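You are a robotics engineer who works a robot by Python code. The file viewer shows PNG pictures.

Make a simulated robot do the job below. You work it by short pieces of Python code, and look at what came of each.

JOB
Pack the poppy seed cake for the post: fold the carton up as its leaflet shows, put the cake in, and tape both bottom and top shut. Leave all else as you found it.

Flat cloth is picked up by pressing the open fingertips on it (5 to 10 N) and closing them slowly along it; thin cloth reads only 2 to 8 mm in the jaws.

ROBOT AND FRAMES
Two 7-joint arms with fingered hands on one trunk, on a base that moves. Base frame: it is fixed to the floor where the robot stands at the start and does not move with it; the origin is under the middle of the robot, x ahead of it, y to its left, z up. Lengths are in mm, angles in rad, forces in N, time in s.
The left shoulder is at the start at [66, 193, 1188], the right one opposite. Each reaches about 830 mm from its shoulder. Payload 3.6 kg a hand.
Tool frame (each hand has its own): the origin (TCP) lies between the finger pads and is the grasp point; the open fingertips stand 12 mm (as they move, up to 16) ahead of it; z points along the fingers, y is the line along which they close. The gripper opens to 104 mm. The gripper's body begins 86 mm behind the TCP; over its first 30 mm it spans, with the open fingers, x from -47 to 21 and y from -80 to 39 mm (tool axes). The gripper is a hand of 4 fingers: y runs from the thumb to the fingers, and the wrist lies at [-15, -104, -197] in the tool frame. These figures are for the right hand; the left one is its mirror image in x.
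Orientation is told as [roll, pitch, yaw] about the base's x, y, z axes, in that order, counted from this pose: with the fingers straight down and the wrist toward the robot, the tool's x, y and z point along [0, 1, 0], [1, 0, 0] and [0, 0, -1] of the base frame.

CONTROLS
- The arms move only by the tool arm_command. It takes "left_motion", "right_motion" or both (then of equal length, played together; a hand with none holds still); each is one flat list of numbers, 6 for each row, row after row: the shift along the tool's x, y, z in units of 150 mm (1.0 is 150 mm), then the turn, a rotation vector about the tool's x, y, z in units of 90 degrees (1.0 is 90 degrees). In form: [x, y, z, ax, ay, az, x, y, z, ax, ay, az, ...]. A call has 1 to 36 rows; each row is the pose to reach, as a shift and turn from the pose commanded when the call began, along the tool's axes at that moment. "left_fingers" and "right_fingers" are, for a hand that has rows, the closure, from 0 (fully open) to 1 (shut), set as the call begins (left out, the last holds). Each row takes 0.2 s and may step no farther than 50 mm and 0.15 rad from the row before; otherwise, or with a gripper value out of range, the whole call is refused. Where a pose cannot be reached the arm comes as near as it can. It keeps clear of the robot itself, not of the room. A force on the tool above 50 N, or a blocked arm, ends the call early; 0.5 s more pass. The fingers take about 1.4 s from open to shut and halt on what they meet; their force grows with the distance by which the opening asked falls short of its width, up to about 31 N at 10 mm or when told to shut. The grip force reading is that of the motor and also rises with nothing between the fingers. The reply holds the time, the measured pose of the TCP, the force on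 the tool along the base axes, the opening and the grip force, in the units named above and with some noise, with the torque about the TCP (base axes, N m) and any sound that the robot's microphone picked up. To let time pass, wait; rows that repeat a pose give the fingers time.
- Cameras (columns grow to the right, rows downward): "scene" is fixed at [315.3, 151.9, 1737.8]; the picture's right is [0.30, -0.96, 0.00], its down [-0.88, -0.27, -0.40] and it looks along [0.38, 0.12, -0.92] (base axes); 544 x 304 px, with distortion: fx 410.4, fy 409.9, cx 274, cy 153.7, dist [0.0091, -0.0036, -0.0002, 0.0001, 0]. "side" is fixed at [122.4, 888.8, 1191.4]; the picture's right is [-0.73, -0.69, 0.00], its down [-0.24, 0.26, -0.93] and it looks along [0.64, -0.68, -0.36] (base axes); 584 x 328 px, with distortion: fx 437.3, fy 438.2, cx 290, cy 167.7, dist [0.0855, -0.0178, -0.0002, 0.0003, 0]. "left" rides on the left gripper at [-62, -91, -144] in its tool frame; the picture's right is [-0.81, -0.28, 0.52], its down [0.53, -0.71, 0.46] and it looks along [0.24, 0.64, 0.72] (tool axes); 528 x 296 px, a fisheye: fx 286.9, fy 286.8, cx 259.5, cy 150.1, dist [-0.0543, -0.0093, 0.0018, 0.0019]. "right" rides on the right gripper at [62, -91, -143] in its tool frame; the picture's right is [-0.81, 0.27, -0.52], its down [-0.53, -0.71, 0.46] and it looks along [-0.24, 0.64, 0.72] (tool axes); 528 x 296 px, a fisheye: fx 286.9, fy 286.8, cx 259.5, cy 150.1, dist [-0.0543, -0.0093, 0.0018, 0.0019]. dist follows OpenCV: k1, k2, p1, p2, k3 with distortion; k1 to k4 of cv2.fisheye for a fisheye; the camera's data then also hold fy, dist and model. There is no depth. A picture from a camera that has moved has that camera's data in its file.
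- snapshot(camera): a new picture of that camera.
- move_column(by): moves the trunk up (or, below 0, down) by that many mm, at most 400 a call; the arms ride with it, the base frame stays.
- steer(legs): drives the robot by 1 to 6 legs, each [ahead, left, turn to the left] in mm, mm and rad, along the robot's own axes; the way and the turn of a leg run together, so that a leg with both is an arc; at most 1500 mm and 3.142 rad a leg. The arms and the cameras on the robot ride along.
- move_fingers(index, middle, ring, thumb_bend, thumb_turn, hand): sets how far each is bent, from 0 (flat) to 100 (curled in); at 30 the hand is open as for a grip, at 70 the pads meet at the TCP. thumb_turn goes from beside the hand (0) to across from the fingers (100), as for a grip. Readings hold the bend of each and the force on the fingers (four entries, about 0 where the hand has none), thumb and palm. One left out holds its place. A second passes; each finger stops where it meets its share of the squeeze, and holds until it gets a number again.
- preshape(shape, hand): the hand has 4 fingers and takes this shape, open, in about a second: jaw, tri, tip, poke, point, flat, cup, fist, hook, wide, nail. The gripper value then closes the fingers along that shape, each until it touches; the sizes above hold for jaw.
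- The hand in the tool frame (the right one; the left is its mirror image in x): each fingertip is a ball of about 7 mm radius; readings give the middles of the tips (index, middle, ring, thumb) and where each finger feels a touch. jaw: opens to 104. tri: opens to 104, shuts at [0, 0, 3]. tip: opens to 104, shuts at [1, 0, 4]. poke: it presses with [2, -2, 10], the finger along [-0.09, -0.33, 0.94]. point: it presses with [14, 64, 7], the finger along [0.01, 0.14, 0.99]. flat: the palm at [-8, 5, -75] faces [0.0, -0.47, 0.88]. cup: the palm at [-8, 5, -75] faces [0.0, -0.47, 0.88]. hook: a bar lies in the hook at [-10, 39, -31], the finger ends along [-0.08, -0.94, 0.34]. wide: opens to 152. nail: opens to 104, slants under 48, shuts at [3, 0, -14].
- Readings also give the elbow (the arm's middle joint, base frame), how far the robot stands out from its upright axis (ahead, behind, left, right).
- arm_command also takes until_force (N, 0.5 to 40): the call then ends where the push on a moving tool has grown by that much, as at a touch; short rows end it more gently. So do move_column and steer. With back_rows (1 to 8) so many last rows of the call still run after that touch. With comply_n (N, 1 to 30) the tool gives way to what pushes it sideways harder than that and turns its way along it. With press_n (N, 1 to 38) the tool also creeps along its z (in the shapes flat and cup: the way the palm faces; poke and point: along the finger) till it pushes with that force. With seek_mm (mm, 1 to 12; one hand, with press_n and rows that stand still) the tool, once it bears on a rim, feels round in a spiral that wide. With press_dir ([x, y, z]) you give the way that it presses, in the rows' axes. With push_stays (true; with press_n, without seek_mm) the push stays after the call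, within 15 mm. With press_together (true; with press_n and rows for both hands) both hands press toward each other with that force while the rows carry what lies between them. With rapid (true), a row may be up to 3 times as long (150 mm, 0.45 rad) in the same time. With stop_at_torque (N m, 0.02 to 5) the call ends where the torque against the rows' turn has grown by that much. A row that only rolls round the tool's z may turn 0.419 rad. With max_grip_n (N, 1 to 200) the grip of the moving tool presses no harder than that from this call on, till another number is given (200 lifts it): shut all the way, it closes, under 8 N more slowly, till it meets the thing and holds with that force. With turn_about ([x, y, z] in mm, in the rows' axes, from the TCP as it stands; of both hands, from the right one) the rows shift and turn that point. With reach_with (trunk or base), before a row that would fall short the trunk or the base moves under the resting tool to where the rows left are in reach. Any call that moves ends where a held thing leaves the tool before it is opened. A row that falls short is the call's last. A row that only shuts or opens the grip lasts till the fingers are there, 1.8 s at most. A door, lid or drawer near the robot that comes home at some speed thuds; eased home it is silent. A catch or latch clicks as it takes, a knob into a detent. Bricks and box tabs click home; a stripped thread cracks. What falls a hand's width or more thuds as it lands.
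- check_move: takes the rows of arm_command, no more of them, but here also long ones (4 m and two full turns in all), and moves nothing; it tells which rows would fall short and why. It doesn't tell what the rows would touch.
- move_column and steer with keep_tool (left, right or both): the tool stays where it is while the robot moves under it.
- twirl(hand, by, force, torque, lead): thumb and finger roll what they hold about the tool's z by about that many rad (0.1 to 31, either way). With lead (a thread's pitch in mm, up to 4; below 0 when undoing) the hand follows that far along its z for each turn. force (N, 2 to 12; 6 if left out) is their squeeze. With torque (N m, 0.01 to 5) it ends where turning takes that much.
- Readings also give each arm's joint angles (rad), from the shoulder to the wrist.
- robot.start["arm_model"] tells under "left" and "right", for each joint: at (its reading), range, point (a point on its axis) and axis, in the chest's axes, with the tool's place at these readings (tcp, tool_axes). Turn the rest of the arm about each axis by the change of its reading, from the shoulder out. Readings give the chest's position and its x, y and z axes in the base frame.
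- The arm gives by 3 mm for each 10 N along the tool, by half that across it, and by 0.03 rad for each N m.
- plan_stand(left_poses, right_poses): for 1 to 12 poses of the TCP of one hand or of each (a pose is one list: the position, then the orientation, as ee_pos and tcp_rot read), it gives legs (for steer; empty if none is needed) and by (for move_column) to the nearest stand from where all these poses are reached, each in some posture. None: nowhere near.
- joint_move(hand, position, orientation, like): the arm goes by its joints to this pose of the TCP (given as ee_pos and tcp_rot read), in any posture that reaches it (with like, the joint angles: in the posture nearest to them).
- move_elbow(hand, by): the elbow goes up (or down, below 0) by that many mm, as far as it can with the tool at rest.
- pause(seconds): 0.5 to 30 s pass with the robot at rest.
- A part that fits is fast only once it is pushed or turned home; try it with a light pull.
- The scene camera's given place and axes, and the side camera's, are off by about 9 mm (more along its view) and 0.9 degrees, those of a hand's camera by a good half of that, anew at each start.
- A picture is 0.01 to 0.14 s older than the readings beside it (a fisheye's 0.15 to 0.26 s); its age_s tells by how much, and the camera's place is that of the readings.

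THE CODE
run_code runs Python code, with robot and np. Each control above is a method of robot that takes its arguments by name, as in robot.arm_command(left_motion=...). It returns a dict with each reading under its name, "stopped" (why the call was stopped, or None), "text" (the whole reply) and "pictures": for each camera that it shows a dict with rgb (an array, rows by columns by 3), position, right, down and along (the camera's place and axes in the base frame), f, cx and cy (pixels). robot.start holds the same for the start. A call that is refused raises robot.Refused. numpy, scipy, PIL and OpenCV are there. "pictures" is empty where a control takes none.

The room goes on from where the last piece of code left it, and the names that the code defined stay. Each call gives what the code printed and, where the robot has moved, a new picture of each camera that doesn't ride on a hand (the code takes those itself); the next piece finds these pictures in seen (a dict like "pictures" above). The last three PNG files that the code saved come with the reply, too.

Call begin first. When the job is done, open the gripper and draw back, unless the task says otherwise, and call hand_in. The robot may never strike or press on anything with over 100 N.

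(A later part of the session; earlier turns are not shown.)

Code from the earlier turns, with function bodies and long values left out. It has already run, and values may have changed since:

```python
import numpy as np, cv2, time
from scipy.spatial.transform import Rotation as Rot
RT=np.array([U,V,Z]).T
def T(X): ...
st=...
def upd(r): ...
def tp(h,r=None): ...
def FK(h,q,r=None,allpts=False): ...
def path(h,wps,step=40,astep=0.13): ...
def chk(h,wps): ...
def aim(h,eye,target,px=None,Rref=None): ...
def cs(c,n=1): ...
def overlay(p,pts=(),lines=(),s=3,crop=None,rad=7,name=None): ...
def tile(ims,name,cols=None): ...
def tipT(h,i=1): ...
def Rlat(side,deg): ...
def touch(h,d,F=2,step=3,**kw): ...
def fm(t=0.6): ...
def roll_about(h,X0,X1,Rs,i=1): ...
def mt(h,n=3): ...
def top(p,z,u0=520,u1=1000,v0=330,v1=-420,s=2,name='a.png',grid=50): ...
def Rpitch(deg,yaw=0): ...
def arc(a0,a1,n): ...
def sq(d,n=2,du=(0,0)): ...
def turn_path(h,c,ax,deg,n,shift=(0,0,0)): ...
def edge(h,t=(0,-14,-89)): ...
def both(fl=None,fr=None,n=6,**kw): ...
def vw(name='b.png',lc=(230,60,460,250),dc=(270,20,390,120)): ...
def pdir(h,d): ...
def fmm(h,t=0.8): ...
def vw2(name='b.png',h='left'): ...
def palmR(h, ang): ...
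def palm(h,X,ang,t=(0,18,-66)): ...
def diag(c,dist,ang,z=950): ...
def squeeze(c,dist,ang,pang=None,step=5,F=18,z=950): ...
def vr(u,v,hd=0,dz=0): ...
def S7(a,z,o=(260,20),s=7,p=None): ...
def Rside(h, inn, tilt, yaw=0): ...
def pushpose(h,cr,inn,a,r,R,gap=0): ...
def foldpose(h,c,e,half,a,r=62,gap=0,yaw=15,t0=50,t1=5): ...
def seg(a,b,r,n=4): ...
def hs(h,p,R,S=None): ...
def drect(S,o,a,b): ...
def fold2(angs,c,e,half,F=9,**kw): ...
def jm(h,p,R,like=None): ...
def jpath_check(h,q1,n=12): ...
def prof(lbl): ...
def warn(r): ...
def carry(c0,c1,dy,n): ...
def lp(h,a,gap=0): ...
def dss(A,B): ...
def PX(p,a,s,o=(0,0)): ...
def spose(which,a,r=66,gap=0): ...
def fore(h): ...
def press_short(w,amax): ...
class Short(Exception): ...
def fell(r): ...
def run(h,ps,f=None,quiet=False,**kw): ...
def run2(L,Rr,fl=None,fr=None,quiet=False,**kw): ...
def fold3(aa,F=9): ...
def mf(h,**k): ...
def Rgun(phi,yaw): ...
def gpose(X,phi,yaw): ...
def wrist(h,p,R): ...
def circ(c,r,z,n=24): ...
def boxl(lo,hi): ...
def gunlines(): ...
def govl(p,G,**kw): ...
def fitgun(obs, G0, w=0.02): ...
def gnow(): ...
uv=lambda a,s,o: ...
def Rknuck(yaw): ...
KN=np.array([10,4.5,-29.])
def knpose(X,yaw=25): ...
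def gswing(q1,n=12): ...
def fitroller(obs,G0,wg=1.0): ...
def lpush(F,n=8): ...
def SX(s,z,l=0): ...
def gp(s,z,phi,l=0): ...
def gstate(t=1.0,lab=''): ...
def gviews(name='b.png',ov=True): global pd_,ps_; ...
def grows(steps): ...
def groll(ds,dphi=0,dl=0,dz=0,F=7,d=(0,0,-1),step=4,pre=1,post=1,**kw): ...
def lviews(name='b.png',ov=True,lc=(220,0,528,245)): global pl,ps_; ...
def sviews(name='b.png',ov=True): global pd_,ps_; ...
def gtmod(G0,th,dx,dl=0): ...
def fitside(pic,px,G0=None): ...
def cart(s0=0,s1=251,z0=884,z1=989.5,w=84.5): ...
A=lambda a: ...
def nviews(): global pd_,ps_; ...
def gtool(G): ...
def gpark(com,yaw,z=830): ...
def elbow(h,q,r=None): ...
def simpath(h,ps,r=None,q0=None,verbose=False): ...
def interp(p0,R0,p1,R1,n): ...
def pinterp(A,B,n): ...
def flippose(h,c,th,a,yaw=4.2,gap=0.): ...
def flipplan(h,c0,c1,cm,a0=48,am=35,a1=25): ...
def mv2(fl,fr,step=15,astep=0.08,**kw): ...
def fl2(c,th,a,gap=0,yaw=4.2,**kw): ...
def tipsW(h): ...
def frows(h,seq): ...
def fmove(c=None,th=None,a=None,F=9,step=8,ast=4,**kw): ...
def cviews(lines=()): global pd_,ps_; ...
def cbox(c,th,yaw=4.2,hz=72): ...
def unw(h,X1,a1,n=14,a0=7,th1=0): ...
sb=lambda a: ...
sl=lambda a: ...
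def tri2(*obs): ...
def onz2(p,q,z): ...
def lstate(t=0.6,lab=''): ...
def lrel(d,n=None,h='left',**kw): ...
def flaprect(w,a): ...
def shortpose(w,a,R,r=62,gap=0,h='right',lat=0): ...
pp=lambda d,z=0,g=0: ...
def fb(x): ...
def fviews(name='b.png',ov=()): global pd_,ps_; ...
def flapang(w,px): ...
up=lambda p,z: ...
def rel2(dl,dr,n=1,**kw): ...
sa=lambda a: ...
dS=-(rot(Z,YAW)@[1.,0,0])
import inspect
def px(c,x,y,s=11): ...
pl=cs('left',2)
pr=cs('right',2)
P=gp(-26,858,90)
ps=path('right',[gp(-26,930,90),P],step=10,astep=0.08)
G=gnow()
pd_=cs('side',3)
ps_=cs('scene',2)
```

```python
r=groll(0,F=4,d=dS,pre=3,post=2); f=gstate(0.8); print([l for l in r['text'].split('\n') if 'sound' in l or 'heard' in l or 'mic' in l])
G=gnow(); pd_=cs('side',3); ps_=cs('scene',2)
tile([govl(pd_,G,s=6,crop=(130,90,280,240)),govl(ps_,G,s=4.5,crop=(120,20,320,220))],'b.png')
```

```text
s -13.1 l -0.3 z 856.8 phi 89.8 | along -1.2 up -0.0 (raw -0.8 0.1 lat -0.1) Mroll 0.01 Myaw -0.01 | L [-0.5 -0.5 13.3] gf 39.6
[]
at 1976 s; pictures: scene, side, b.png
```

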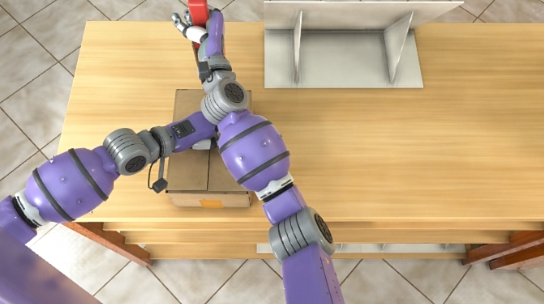

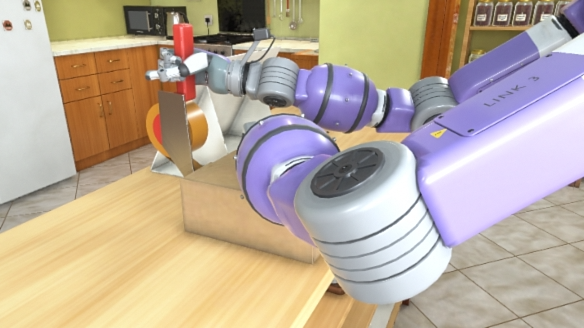

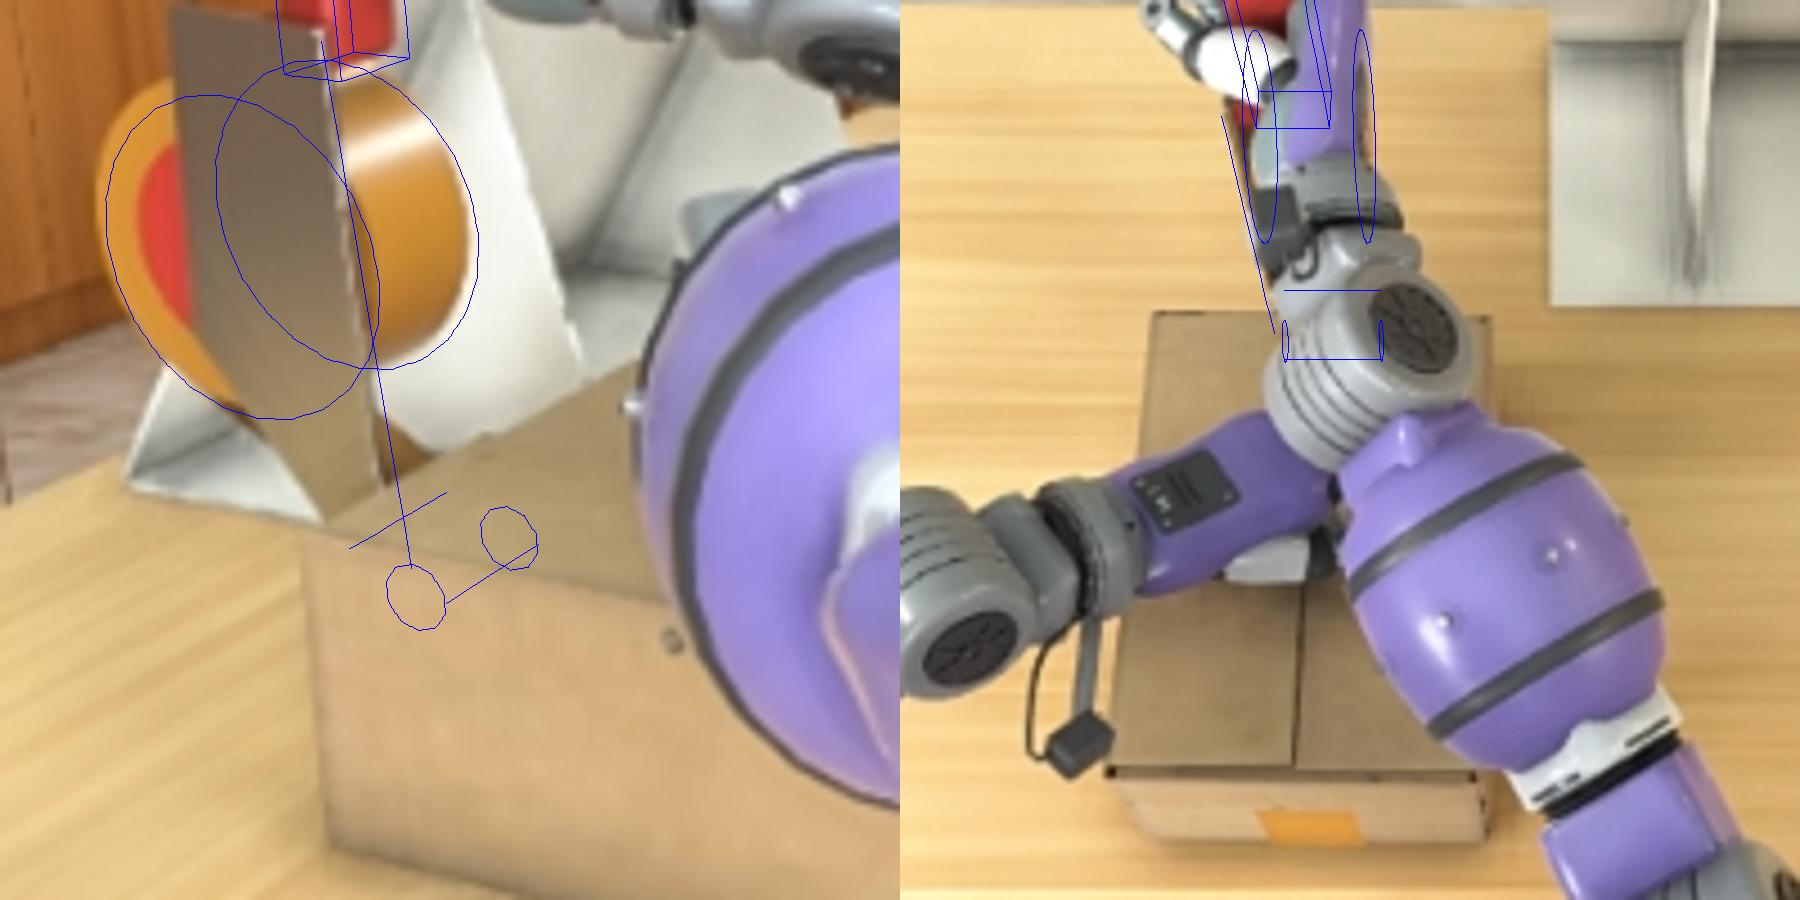

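```python
print(r['text'][:1500])
for k in range(8):
    r=groll(2,F=0,step=1,pre=0,post=1); f=gstate(0.6)
    if f[0]<-3.6: break
G=gnow(); pd_=cs('side',3); ps_=cs('scene',2)
tile([govl(pd_,G,s=6,crop=(130,90,280,240)),govl(ps_,G,s=4.5,crop=(120,20,320,220))],'b.png')
```

```text
time: 1975.3
left_ee_pos: [661.7, 368.3, 876.1]
left_tcp_rot: [0.01, -0.428, -0.664]
left_force: [-0.4, -1.6, 14.2]
left_mean force: [-0.18, -0.73, 13.38]
left_still pressing with: 14
left_moment: [0.17, -0.08, 0.01]
left_finger_gap: 0.0
left_gripper_force: 30.9
left_shape: hook
left_bend: [100.0, 100.0, 100.0, 82.0, 13.0]
left_finger forces: [0.1, 13.8, 0.0, 0.0, 0.1, 0.0]
left_fingertips: [[-7.9, -2.0, -64.7], [10.2, -2.0, -67.7], [28.0, -5.6, -75.9], [-38.9, 53.1, -42.6]]
left_touch: [-, [9.9, 8.3, -27.5], -, -]
left_joint angles: [1.401, 0.665, -1.243, 1.637, 1.197, -0.447, -0.14]
left_elbow: [281.2, 631.5, 1043.0]
right_ee_pos: [820.8, 492.0, 1093.9]
right_tcp_rot: [1.638, -0.08, -0.314]
right_force: [1.2, -0.4, -3.0]
right_mean force: [1.34, 0.31, -4.25]
right_moment: [0.23, -0.26, 0.08]
right_finger_gap: 37.6
right_gripper_force: 40.0
right_shape: fingers
right_bend: [94.0, 94.0, 94.0, 44.0, 100.0]
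right_finger forces: [14.0, 18.7, 14.2, 0.0, 0.0, 34.3]
right_fingertips: [[4.2, -12.2, -47.2], [-9.3, -12.6, -48.1], [-24.3, -17.2, -51.7], [-20.9, -11.4, -0.5]]
right_touch: [[3.6, -10.2, -50.8], [-9.3, -13.4, -50.7], [-24.2, -15.4, -54.5], -]
right_joint angles: [1.318, -0.014, -0.606, 1.119, -0.531, -0.312, 2.484]
right_elbow: [473.7, 128.9, 1002.8]
right joints allow a turn about the tool's z of: [1.92, -0.175]
trunk travel left (down, up): [-421.0, 115.0]
robot x, y, heading: [115.0, 191.9, 0.296]
stands out: [775.0, 260.0, 437.0, 260.0]
chest position: [162.1, 210.2, 
 s -11.2 l 0.3 z 856.6 phi 89.7 | along -1.6 up -0.3 (raw -1.7 -0.3 lat -0.1) Mroll -0.02 Myaw -0.03 | L [-0.5 -1.  13.4] gf 39.8
 s -10.0 l -2.1 z 858.7 phi 89.6 | along -1.9 up -0.0 (raw -1.7 0.0 lat 0.2) Mroll 0.02 Myaw -0.04 | L [-0.8 -0.9 14.1] gf 40.4
 s -7.2 l -1.3 z 858.2 phi 89.5 | along -2.3 up 0.6 (raw -2.2 0.6 lat 0.2) Mroll 0.02 Myaw -0.06 | L [-1.2 -0.6 13.7] gf 40.4
 s -5.7 l 0.1 z 856.4 phi 89.4 | along -2.5 up 0.1 (raw -2.5 0.1 lat 0.2) Mroll 0.03 Myaw -0.03 | L [-0.3 -1.  13.9] gf 40.9
 s -4.1 l -1.3 z 856.9 phi 89.4 | along -2.6 up 0.5 (raw -2.8 0.4 lat -0.1) Mroll -0.01 Myaw -0.04 | L [-0.5 -0.8 13.9] gf 41.4
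 s -2.1 l -1.9 z 857.4 phi 89.3 | along -3.0 up 0.5 (raw -2.6 0.6 lat 0.3) Mroll -0.01 Myaw -0.05 | L [-0.9 -1.1 13.8] gf 41.8
 s 0.0 l -1.1 z 855.8 phi 89.2 | along -3.1 up 0.4 (raw -3.0 0.4 lat -0.1) Mroll 0.01 Myaw -0.02 | L [-0.7 -1.  14. ] gf 42.1
 s 1.3 l -2.1 z 857.3 phi 89.2 | along -3.1 up 0.3 (raw -3.1 0.3 lat -0.1) Mroll -0.01 Myaw -0.07 | L [-0.9 -1.3 13.4] gf 41.8
at 1987 s; pictures: scene, side, b.png
```

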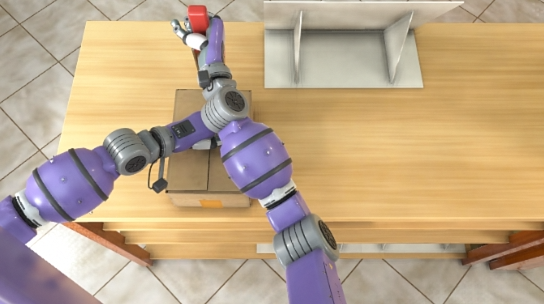

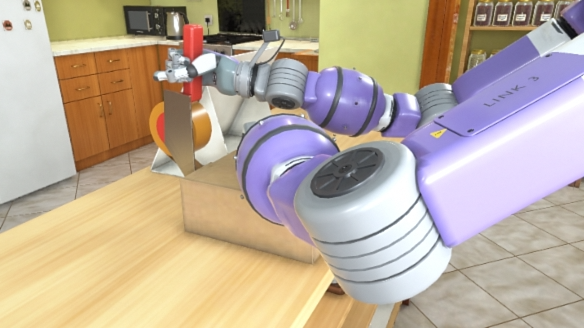

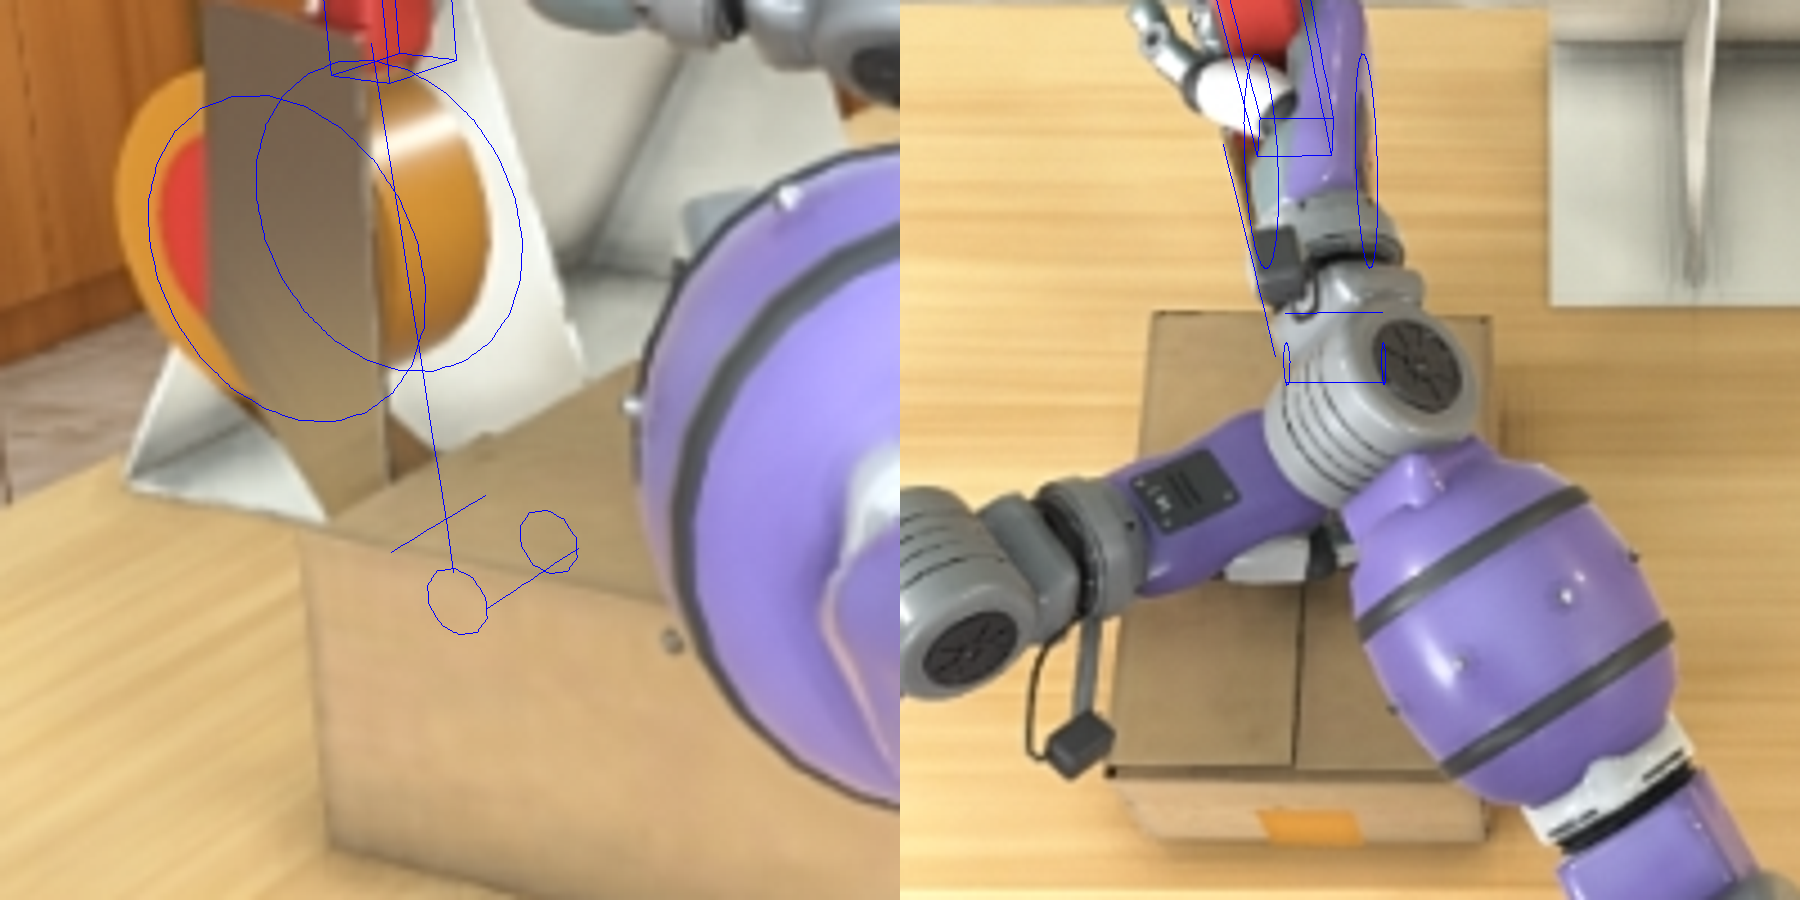

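```python
def snd(r): return [ (k,v) for k,v in r.items() if 'sound' in k or 'hear' in k or 'micro' in k]
r=groll(3,F=0,step=1,pre=0,post=1); f=gstate(0.6)
r=groll(0,dz=12,F=4,d=dS,step=2,pre=2,post=1); print(snd(r), T(r['right_force'])); f=gstate(0.6)
G=gnow(); pd_=cs('side',3); ps_=cs('scene',2)
tile([govl(pd_,G,s=6,crop=(130,90,280,240)),govl(ps_,G,s=4.5,crop=(120,20,320,220))],'b.png')
```

```text
 s 2.1 l -1.0 z 855.8 phi 89.1 | along -3.5 up 0.5 (raw -3.7 0.4 lat -0.3) Mroll 0.07 Myaw -0.07 | L [-1.1 -1.  13.9] gf 43.0
[] [ 2.889 -0.474 -4.7  ]
 s 5.6 l 0.0 z 866.6 phi 89.3 | along -3.3 up -0.2 (raw -3.4 -0.2 lat 0.1) Mroll 0.00 Myaw -0.07 | L [-1.  -1.3 13.9] gf 43.0
at 1991 s; pictures: scene, side, b.png
```

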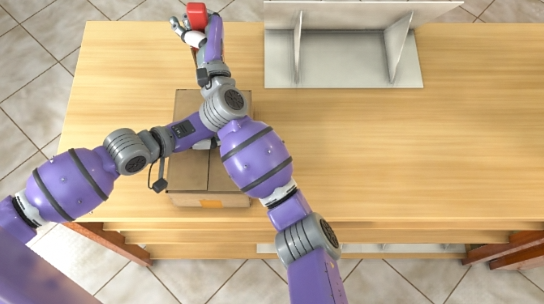

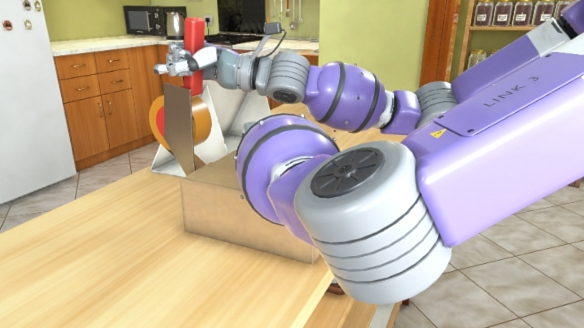

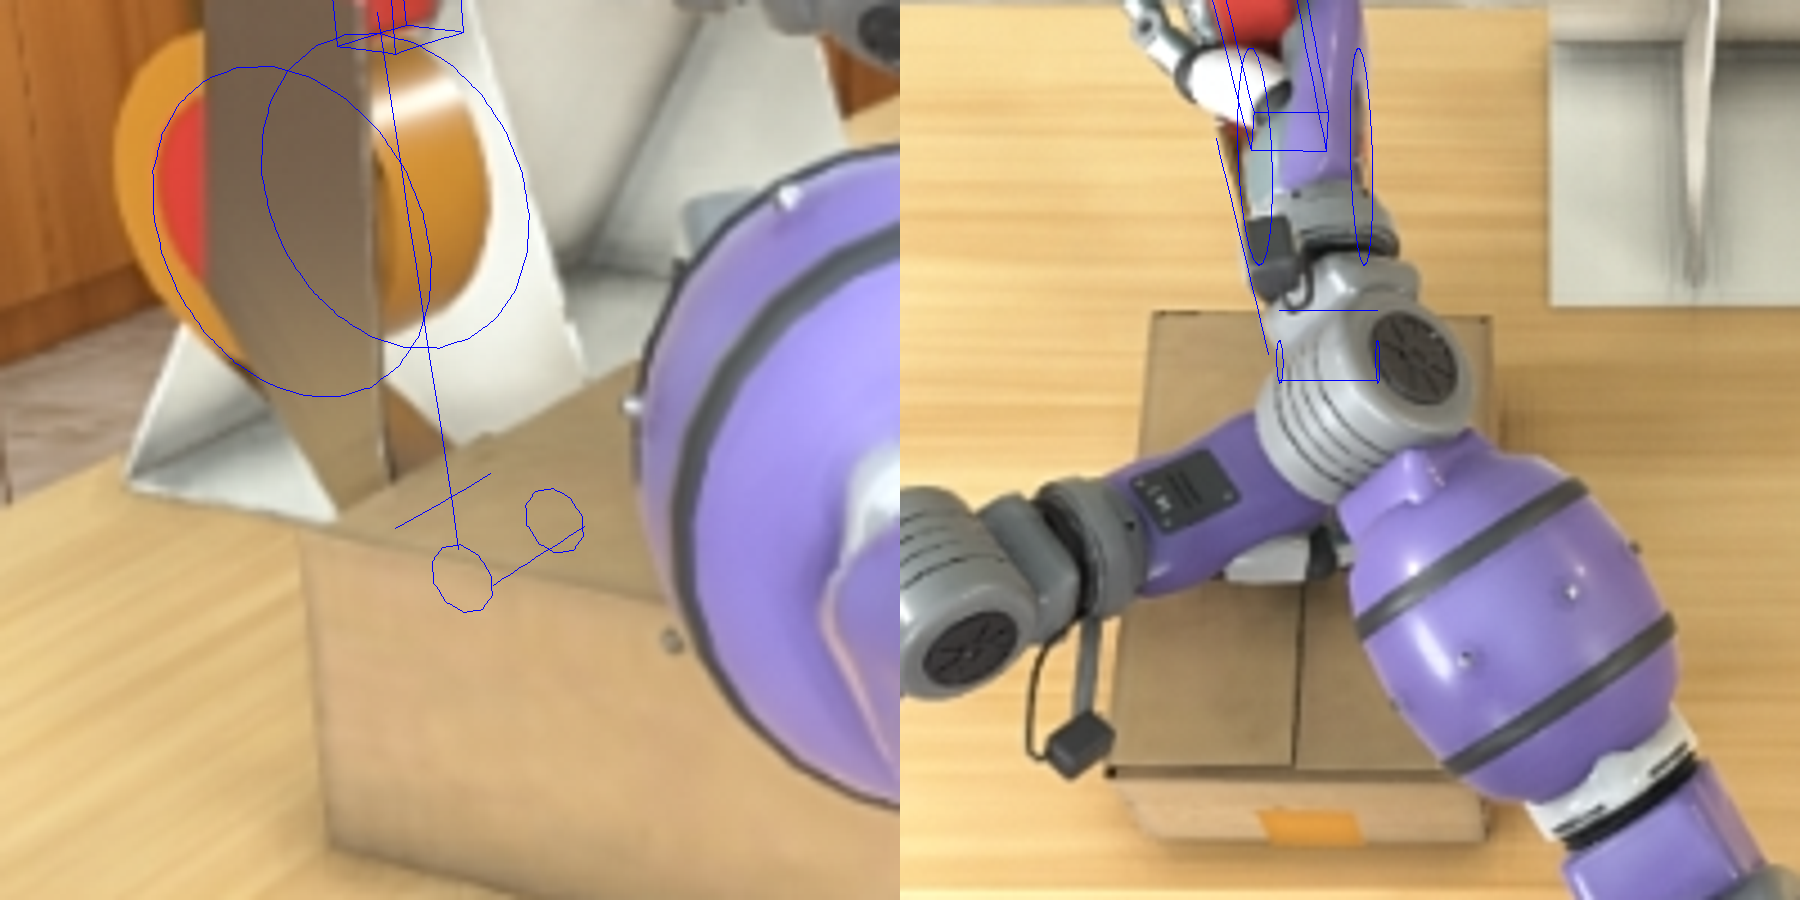

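```python
r=groll(0,dz=10,F=4.5,d=dS,step=2,pre=2,post=1); print(r['text'][-900:]); f=gstate(0.6)
```

```text
4.5]
right_tcp_rot: [1.648, -0.084, -0.317]
right_force: [3.8, 1.2, -4.0]
right_moment: [0.44, -0.7, 0.19]
right_finger_gap: 37.8
right_gripper_force: 43.8
right_shape: fingers
right_bend: [94.0, 94.0, 94.0, 44.0, 100.0]
right_finger forces: [12.4, 18.0, 22.3, 0.1, 0.0, 34.0]
right_fingertips: [[4.2, -13.2, -47.7], [-9.3, -12.6, -48.1], [-23.9, -17.3, -51.2], [-20.9, -11.4, -0.5]]
right_touch: [[3.7, -10.7, -51.2], [-10.3, -13.1, -51.5], [-23.3, -14.6, -54.6], -]
right_joint angles: [1.295, 0.035, -0.644, 1.281, -0.44, -0.421, 2.424]
right_elbow: [471.3, 114.6, 996.5]
right joints allow a turn about the tool's z of: [2.269, -0.349]
trunk travel left (down, up): [-421.0, 115.0]
robot x, y, heading: [115.0, 191.9, 0.296]
stands out: [754.0, 260.0, 438.0, 260.0]
chest position: [162.3, 210.2, 1197.5]
chest axes: [[0.8544, 0.2685, -0.4449], [-0.2998, 0.954, 0.0001], [0.4245, 0.1333, 0.8956]]
 s 6.1 l 0.8 z 876.8 phi 89.3 | along -3.4 up -0.6 (raw -3.3 -0.5 lat -0.3) Mroll 0.05 Myaw -0.03 | L [-0.8 -1.  14. ] gf 42.9
at 1993 s; pictures: scene, side
```

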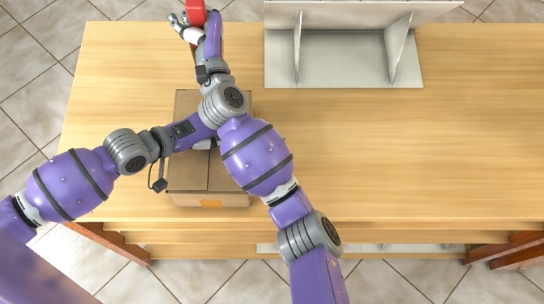

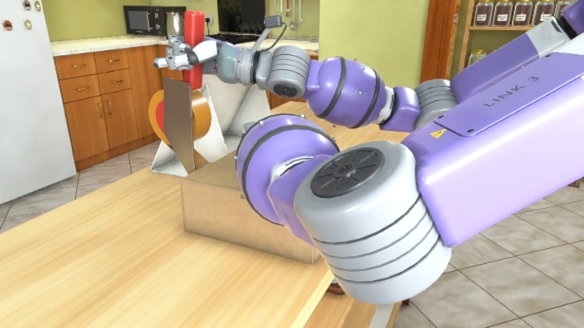

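```python
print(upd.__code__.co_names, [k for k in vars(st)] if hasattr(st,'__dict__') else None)
def scan(o,name,d=0):
    if isinstance(o,dict):
        if isinstance(o.get('text'),str):
            t=o['text']
            ls=[l for l in t.split('\n') if any(w in l.lower() for w in ('heard','sound','snap',' rip'))]
            if ls: print(name,o.get('time'),ls)
        elif d<2:
            for k,v in list(o.items())[:200]: scan(v,name+'.'+str(k),d+1)
    elif isinstance(o,(list,tuple)) and d<2:
        for i,v in enumerate(o[:3000]): scan(v,name+'[%d]'%i,d+1)
for k,v in list(globals().items()):
    if not k.startswith('__'): scan(v,k)
import linecache
ks=[k for k in linecache.cache.keys() if not k.startswith('/')]
print(len(ks),ks[:5],ks[-5:])
```

```text
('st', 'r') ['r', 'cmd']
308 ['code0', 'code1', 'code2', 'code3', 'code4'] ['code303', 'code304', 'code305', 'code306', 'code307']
at 1993 s; pictures: none, as the robot has not moved
```

```python
r=groll(0.5,dz=15,F=0,step=3.75,pre=0,post=1); f=gstate(0.6)
G=gnow(); pd_=cs('side',3); ps_=cs('scene',2)
tile([overlay(pd_,s=9,crop=(150,110,250,210)),govl(pd_,G,s=6,crop=(130,70,280,220))],'b.png')
```

```text
s 5.1 l 1.8 z 892.9 phi 89.3 | along -3.4 up 0.0 (raw -3.3 0.0 lat 0.0) Mroll 0.01 Myaw -0.06 | L [-1.2 -1.  13.4] gf 43.5
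at 1995 s; pictures: scene, side, b.png
```

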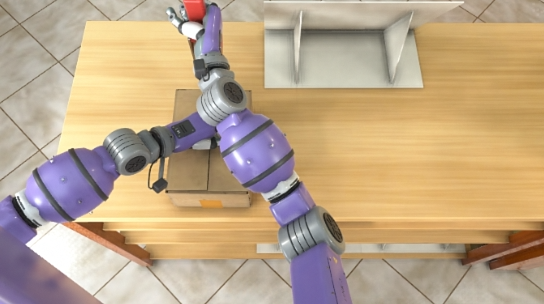

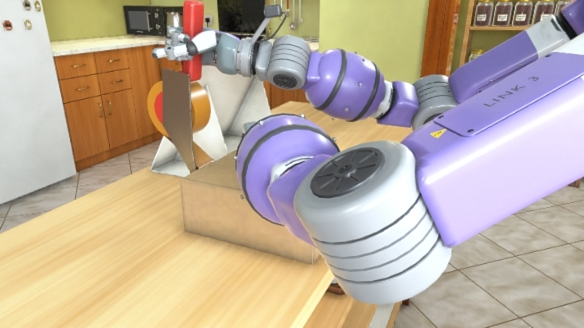

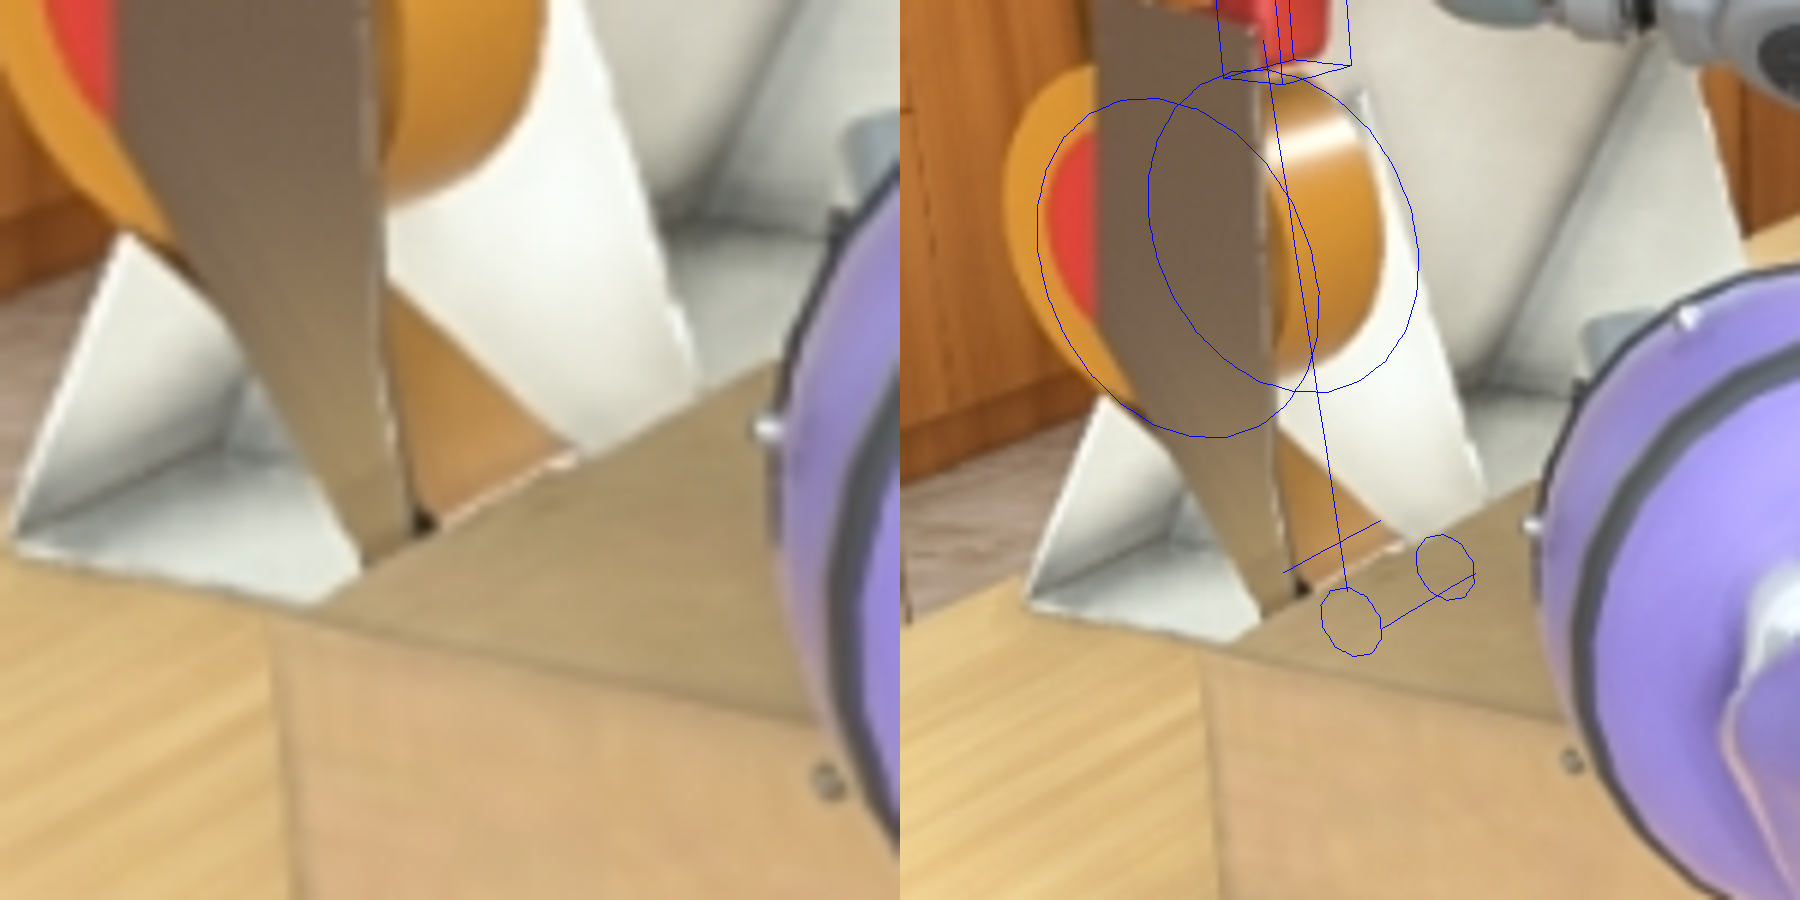

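```python
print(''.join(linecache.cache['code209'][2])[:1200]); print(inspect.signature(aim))
groll(-7,F=0,step=2,pre=0); gstate(0.6)
P,R=tp('left')
for eye in [(930,380,1000),(950,350,1000),(920,350,960),(940,400,1050),(930,330,1050),(900,330,950)]:
    for px_ in [(400,100),(330,60),(450,200),(380,220)]:
        try:
            p,Rr=aim('left',eye,(856,171,865),px=px_,Rref=R)
            ang=np.degrees(np.linalg.norm(Rot.from_matrix(R.T@Rr).as_rotvec()))
            print(eye,px_,p.round(),'turn %.0f'%ang,Rr[:,2].round(2),(p+Rr@[15,-104,-197]).round(),chk('left',[(p,Rr)]))
        except Exception as e: print(eye,px_,e)
```

```text
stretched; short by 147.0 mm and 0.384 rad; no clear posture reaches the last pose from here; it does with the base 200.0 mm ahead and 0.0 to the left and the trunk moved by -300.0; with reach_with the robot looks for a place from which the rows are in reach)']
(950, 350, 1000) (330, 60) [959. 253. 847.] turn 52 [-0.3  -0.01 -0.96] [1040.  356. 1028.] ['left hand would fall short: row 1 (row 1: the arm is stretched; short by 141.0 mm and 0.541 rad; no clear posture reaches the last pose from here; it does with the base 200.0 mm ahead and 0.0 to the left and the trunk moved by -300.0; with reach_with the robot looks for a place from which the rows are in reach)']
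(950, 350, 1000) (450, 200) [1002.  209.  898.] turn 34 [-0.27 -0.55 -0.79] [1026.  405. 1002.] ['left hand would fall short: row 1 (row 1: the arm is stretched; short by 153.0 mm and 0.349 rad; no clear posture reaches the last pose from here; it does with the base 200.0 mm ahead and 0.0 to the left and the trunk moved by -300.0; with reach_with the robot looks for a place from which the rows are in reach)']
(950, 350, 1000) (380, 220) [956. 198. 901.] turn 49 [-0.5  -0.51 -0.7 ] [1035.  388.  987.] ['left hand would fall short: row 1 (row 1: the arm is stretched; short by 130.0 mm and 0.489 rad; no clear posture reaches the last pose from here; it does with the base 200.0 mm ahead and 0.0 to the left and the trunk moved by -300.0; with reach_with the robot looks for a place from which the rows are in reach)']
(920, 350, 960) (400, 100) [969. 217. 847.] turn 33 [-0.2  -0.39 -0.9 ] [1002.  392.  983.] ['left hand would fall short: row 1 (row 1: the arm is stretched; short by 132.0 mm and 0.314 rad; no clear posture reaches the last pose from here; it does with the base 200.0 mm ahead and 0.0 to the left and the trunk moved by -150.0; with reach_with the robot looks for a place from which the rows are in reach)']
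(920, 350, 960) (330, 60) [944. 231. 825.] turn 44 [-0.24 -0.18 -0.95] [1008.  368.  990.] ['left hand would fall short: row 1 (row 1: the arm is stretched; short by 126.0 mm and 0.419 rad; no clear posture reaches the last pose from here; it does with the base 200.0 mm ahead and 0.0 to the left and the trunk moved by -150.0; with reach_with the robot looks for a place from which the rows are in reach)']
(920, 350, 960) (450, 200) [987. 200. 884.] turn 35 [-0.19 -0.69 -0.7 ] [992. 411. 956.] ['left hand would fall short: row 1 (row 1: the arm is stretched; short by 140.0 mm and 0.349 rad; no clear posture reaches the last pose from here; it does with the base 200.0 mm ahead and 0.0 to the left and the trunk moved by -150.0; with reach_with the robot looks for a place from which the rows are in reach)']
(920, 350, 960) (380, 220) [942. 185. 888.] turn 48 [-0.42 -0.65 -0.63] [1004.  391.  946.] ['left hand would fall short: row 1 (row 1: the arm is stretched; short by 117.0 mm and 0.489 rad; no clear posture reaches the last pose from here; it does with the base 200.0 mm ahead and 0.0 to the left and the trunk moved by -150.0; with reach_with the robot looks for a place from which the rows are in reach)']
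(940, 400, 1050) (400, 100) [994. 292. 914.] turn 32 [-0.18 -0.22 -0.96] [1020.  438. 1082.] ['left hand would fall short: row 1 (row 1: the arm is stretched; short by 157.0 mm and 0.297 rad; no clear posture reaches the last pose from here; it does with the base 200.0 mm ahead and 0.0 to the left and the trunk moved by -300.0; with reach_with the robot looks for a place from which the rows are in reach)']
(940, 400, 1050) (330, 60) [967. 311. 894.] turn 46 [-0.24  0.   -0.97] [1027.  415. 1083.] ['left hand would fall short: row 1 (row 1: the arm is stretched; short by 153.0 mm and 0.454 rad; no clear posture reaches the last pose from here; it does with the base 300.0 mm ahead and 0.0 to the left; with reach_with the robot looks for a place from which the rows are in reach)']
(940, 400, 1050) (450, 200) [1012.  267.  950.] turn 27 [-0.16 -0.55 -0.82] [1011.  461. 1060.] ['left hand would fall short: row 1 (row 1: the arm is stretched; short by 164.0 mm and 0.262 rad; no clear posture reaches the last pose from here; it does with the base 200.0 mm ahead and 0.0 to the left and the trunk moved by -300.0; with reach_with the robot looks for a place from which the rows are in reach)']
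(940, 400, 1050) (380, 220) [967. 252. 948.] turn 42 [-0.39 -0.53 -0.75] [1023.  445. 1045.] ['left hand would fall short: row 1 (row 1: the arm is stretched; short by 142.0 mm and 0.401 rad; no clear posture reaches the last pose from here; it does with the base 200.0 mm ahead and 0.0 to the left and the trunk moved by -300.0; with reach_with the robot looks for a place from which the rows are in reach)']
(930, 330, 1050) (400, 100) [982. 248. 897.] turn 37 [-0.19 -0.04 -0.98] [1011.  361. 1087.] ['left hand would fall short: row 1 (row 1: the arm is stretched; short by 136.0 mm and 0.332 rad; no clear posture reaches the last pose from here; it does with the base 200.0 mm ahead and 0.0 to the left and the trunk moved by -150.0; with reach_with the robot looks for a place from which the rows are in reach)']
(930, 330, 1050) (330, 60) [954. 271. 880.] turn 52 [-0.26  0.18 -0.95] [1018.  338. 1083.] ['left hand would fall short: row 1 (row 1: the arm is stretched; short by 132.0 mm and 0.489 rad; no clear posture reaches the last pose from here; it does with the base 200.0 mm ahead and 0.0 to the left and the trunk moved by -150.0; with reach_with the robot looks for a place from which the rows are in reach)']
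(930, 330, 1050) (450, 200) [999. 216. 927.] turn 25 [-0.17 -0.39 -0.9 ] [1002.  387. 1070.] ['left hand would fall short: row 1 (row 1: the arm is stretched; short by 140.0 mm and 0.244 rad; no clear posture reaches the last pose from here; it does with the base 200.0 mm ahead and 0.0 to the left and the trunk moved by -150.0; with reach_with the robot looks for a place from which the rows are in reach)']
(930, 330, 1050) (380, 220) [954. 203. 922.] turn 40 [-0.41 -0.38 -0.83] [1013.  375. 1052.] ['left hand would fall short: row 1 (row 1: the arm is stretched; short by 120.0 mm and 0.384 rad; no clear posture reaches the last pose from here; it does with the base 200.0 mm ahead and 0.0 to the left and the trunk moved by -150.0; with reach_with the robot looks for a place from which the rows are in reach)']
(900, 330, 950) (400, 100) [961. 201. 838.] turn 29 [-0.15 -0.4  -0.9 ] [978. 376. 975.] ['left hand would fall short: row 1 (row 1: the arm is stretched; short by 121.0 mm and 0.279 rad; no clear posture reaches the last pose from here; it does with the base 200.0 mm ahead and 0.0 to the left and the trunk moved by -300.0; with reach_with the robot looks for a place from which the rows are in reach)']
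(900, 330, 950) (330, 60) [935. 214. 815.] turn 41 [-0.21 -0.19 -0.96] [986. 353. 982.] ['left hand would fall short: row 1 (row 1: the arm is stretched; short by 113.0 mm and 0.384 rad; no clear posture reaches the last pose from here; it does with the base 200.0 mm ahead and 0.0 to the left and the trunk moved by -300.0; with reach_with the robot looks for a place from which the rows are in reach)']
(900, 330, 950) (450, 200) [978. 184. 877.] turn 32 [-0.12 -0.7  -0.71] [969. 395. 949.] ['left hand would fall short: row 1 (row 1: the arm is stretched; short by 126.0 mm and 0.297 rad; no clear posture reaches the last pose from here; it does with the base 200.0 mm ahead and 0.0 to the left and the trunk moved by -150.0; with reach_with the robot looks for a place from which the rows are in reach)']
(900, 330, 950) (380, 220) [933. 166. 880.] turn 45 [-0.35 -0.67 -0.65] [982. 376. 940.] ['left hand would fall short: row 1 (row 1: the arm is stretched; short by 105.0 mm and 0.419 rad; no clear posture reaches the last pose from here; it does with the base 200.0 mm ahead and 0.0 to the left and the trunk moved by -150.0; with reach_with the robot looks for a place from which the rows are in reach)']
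at 1997 s; pictures: scene, side
```

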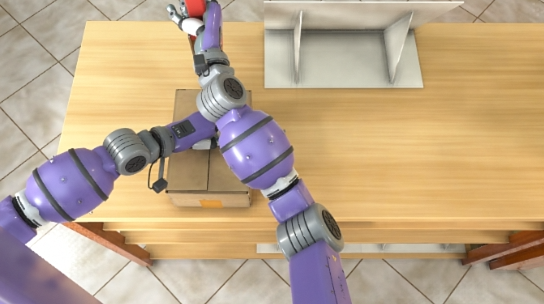

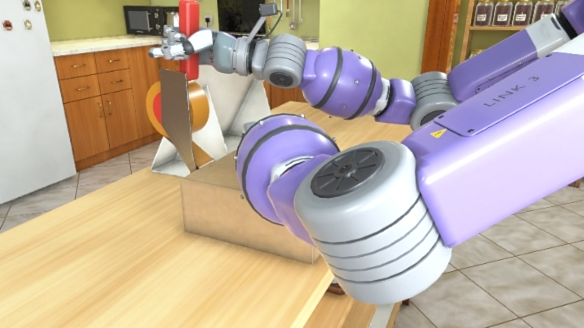

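```python
gstate(0.6)
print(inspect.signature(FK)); o=FK('left',np.array(st.r['left_joint angles']),allpts=True); print(type(o),len(o),np.round(o[0]),np.round(o[1],2),[T(x).round() for x in o[2]], tp('left'))
am=robot.start['arm_model']['left']; print(am.keys() if isinstance(am,dict) else type(am))
print([j['range'] for j in am['joints']] if 'joints' in am else am)
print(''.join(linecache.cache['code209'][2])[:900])
```

```text
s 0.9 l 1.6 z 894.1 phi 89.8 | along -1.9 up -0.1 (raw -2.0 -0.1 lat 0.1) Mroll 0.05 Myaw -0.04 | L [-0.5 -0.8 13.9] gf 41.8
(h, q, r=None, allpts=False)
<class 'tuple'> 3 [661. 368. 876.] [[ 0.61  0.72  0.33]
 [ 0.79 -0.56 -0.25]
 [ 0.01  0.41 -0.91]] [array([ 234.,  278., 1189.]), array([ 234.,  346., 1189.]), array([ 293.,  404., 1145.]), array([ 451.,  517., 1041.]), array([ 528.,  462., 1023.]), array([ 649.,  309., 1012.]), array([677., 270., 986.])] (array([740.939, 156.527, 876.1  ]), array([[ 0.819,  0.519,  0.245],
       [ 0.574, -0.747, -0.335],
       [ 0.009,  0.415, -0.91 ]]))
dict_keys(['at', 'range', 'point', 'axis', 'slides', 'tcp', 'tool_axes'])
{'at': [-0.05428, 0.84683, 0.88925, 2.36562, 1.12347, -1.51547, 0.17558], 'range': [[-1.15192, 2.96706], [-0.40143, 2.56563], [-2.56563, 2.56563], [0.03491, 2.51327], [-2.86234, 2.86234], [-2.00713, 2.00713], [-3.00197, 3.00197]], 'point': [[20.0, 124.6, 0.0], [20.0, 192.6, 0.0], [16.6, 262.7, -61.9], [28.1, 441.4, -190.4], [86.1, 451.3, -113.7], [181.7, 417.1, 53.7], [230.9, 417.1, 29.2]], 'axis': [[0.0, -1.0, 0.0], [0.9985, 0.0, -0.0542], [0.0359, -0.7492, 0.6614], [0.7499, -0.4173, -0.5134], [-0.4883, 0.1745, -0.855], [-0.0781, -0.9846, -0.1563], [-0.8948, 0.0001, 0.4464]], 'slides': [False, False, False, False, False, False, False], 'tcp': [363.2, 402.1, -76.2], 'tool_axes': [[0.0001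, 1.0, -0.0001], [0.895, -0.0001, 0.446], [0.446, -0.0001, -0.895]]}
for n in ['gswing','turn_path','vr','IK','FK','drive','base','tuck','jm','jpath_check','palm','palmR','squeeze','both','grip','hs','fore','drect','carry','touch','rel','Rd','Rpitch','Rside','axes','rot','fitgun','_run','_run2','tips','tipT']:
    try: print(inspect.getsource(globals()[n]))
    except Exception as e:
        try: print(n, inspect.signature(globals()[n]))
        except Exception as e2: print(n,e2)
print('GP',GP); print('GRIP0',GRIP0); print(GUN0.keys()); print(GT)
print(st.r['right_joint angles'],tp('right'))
at 1997 s; pictures: scene, side
```

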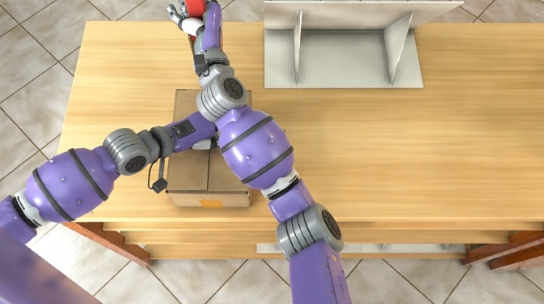

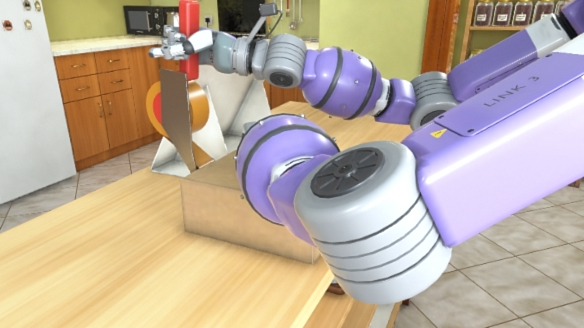

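```python
am=robot.start['arm_model']['left']; RNG=np.array(am['range']); q0=np.array(st.r['left_joint angles'])
_p,_R=FK('left',q0); print(T(_p), (RT.T@_R).round(2))
cpos=np.array([-62,-91,-144.]); cR=np.array([[-0.81,-0.28,0.52],[0.53,-0.71,0.46],[0.24,0.64,0.72]])
HP=np.array([[0,0,-20],[-39,53,-42],[40,0,-40],[-25,0,-40],[10,30,-80],[15,-50,-130],[15,-104,-197.]])
tg=np.array([855,171,862.]); rng=np.random.default_rng(0); best=[]
from scipy.optimize import minimize
def ev(q):
    p,R,pts=FK('left',q,allpts=True); p=T(p); R=RT.T@R; c=p+R@cpos; d=cR@(R.T@(tg-c)); th=np.arctan2(np.hypot(d[0],d[1]),d[2]); ph=np.arctan2(d[1],d[0]); rr=287*th*(1-0.054*th**2)
    px_=np.array([259.5+rr*np.cos(ph),150+rr*np.sin(ph)]); H=p+HP@R.T; el=T(pts[3])
    return p,R,c,px_,H,el
def cost(q):
    p,R,c,px_,H,el=ev(q); v=c-tg; gr=v[0]/np.linalg.norm(v)
    pen=lambda x:np.sum(np.maximum(0,x)**2)
    return -100*gr+0.03*np.linalg.norm(v)+0.05*(pen(340-px_[0])+pen(px_[0]-480)+pen(40-px_[1])+pen(px_[1]-255))+0.1*(pen(315-H[:,1])+pen(860-H[:,2]))+1*np.sum((q-q0)**2)+1000*(pen(RNG[:,0]+0.15-q)+pen(q-RNG[:,1]+0.15)+pen(0.45-q[3]))
for k in range(10):
    s=minimize(cost,q0+rng.normal(0,0.6,7)*(k>0),method='BFGS',options=dict(maxiter=80)); p,R,c,px_,H,el=ev(s.x)
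    best.append((s.fun,s.x)); print(round(s.fun,1),s.x.round(2),p.round(),c.round(),px_.round(),R[:,2].round(2),'turn %.0f'%np.degrees(np.linalg.norm(Rot.from_matrix(tp('left')[1].T@R).as_rotvec())))
```

```text
[739.782 156.394 875.944] [[ 0.82  0.52  0.24]
 [ 0.57 -0.75 -0.33]
 [ 0.01  0.41 -0.91]]
0.8 [ 1.71  0.07 -0.04  0.44  0.27 -1.65  1.27] [842. 300. 916.] [ 898.  332. 1086.] [377. 256.] [-0.13 -0.73 -0.67] turn 137
26.4 [ 1.89  0.34 -0.56  0.46  1.63 -1.48 -2.86] [ 910.  315. 1097.] [ 842.  480. 1126.] [340.  46.] [ 0.8  -0.47 -0.37] turn 101
17.9 [ 1.97  0.5  -1.86  0.43 -0.08  1.59 -0.83] [ 840.  315. 1054.] [ 864.  494. 1055.] [342.  76.] [ 0.49 -0.87  0.07] turn 142
34.5 [ 1.98  0.43 -0.76  0.46  2.07 -1.76 -2.72] [ 836.  312. 1155.] [ 811.  491. 1160.] [444. 121.] [ 0.59 -0.71 -0.39] turn 98
74.2 [ 0.71  1.56 -0.35  1.91  0.94 -0.07  0.05] [ 747.  534. 1085.] [ 566.  526. 1091.] [481.  42.] [ 0.77  0.09 -0.63] turn 44
15.4 [ 1.94  0.58 -1.69  0.66  2.64 -1.49  1.88] [ 806.  302. 1010.] [ 870.  460. 1072.] [338. 121.] [ 0.18 -0.98  0.  ] turn 175
-0.9 [ 2.    0.2  -1.97  0.45  1.97 -1.39  1.42] [823. 303. 899.] [ 891.  299. 1067.] [422. 256.] [-0.23 -0.59 -0.78] turn 134
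-1.4 [ 1.76  0.19 -0.78  0.44  0.94 -1.58  1.38] [835. 301. 907.] [ 895.  321. 1077.] [395. 256.] [-0.17 -0.69 -0.71] turn 135
27.8 [ 1.78  0.06 -0.33  0.55  0.09 -1.56 -0.05] [856. 377. 968.] [ 815.  277. 1113.] [481.  45.] [-0.34  0.28 -0.9 ] turn 73
54.2 [-0.67  2.42  0.64  1.23  1.03  0.5   0.14] [ 908.  386. 1093.] [ 740.  453. 1087.] [481.  38.] [ 0.84 -0.1  -0.54] turn 48
at 1997 s; pictures: none, as the robot has not moved
```

```python
for k in range(6):
    groll(-2,F=0,step=2,pre=0); f=gstate(0.6)
    if f[0]>-0.4: break
r=groll(0,dz=18,F=0,step=3,pre=0); gstate(0.6)
r=groll(0,dz=18,F=0,step=3,pre=0); gstate(0.6)
G=gnow(); pd_=cs('side',4)
tile([overlay(pd_,s=9,crop=(150,100,250,200)),govl(pd_,G,s=6,crop=(130,60,280,210))],'b.png')
```

```text
s -0.6 l 0.6 z 894.2 phi 89.9 | along -1.6 up 0.3 (raw -1.6 0.3 lat -0.2) Mroll -0.00 Myaw -0.06 | L [-0.5 -0.7 13.9] gf 41.7
 s -2.2 l 0.7 z 893.4 phi 89.9 | along -1.4 up 0.2 (raw -1.2 0.3 lat 0.3) Mroll -0.05 Myaw 0.02 | L [-0.9 -0.9 13.6] gf 41.4
 s -2.6 l 0.7 z 894.1 phi 90.0 | along -1.0 up 0.1 (raw -0.9 0.1 lat 0.0) Mroll -0.06 Myaw -0.01 | L [-0.5 -1.  13.6] gf 41.1
 s -4.1 l 0.6 z 894.2 phi 90.3 | along -0.6 up 0.1 (raw -0.6 0.1 lat 0.2) Mroll -0.01 Myaw -0.00 | L [-0.7 -0.7 13.7] gf 41.1
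 s -6.1 l 0.1 z 893.7 phi 90.3 | along -0.4 up 0.2 (raw 0.0 0.3 lat -0.2) Mroll -0.05 Myaw -0.01 | L [-0.4 -0.7 13.6] gf 41.1
 s -6.4 l 1.2 z 910.9 phi 90.3 | along 0.0 up 0.1 (raw -0.1 0.1 lat -0.2) Mroll -0.01 Myaw -0.03 | L [-0.3 -1.3 13.6] gf 41.5
 s -6.5 l 1.5 z 930.4 phi 90.3 | along 0.0 up -0.0 (raw -0.1 -0.0 lat -0.1) Mroll 0.03 Myaw 0.00 | L [-0.1 -0.9 13.5] gf 41.6
at 2008 s; pictures: scene, side, b.png
```

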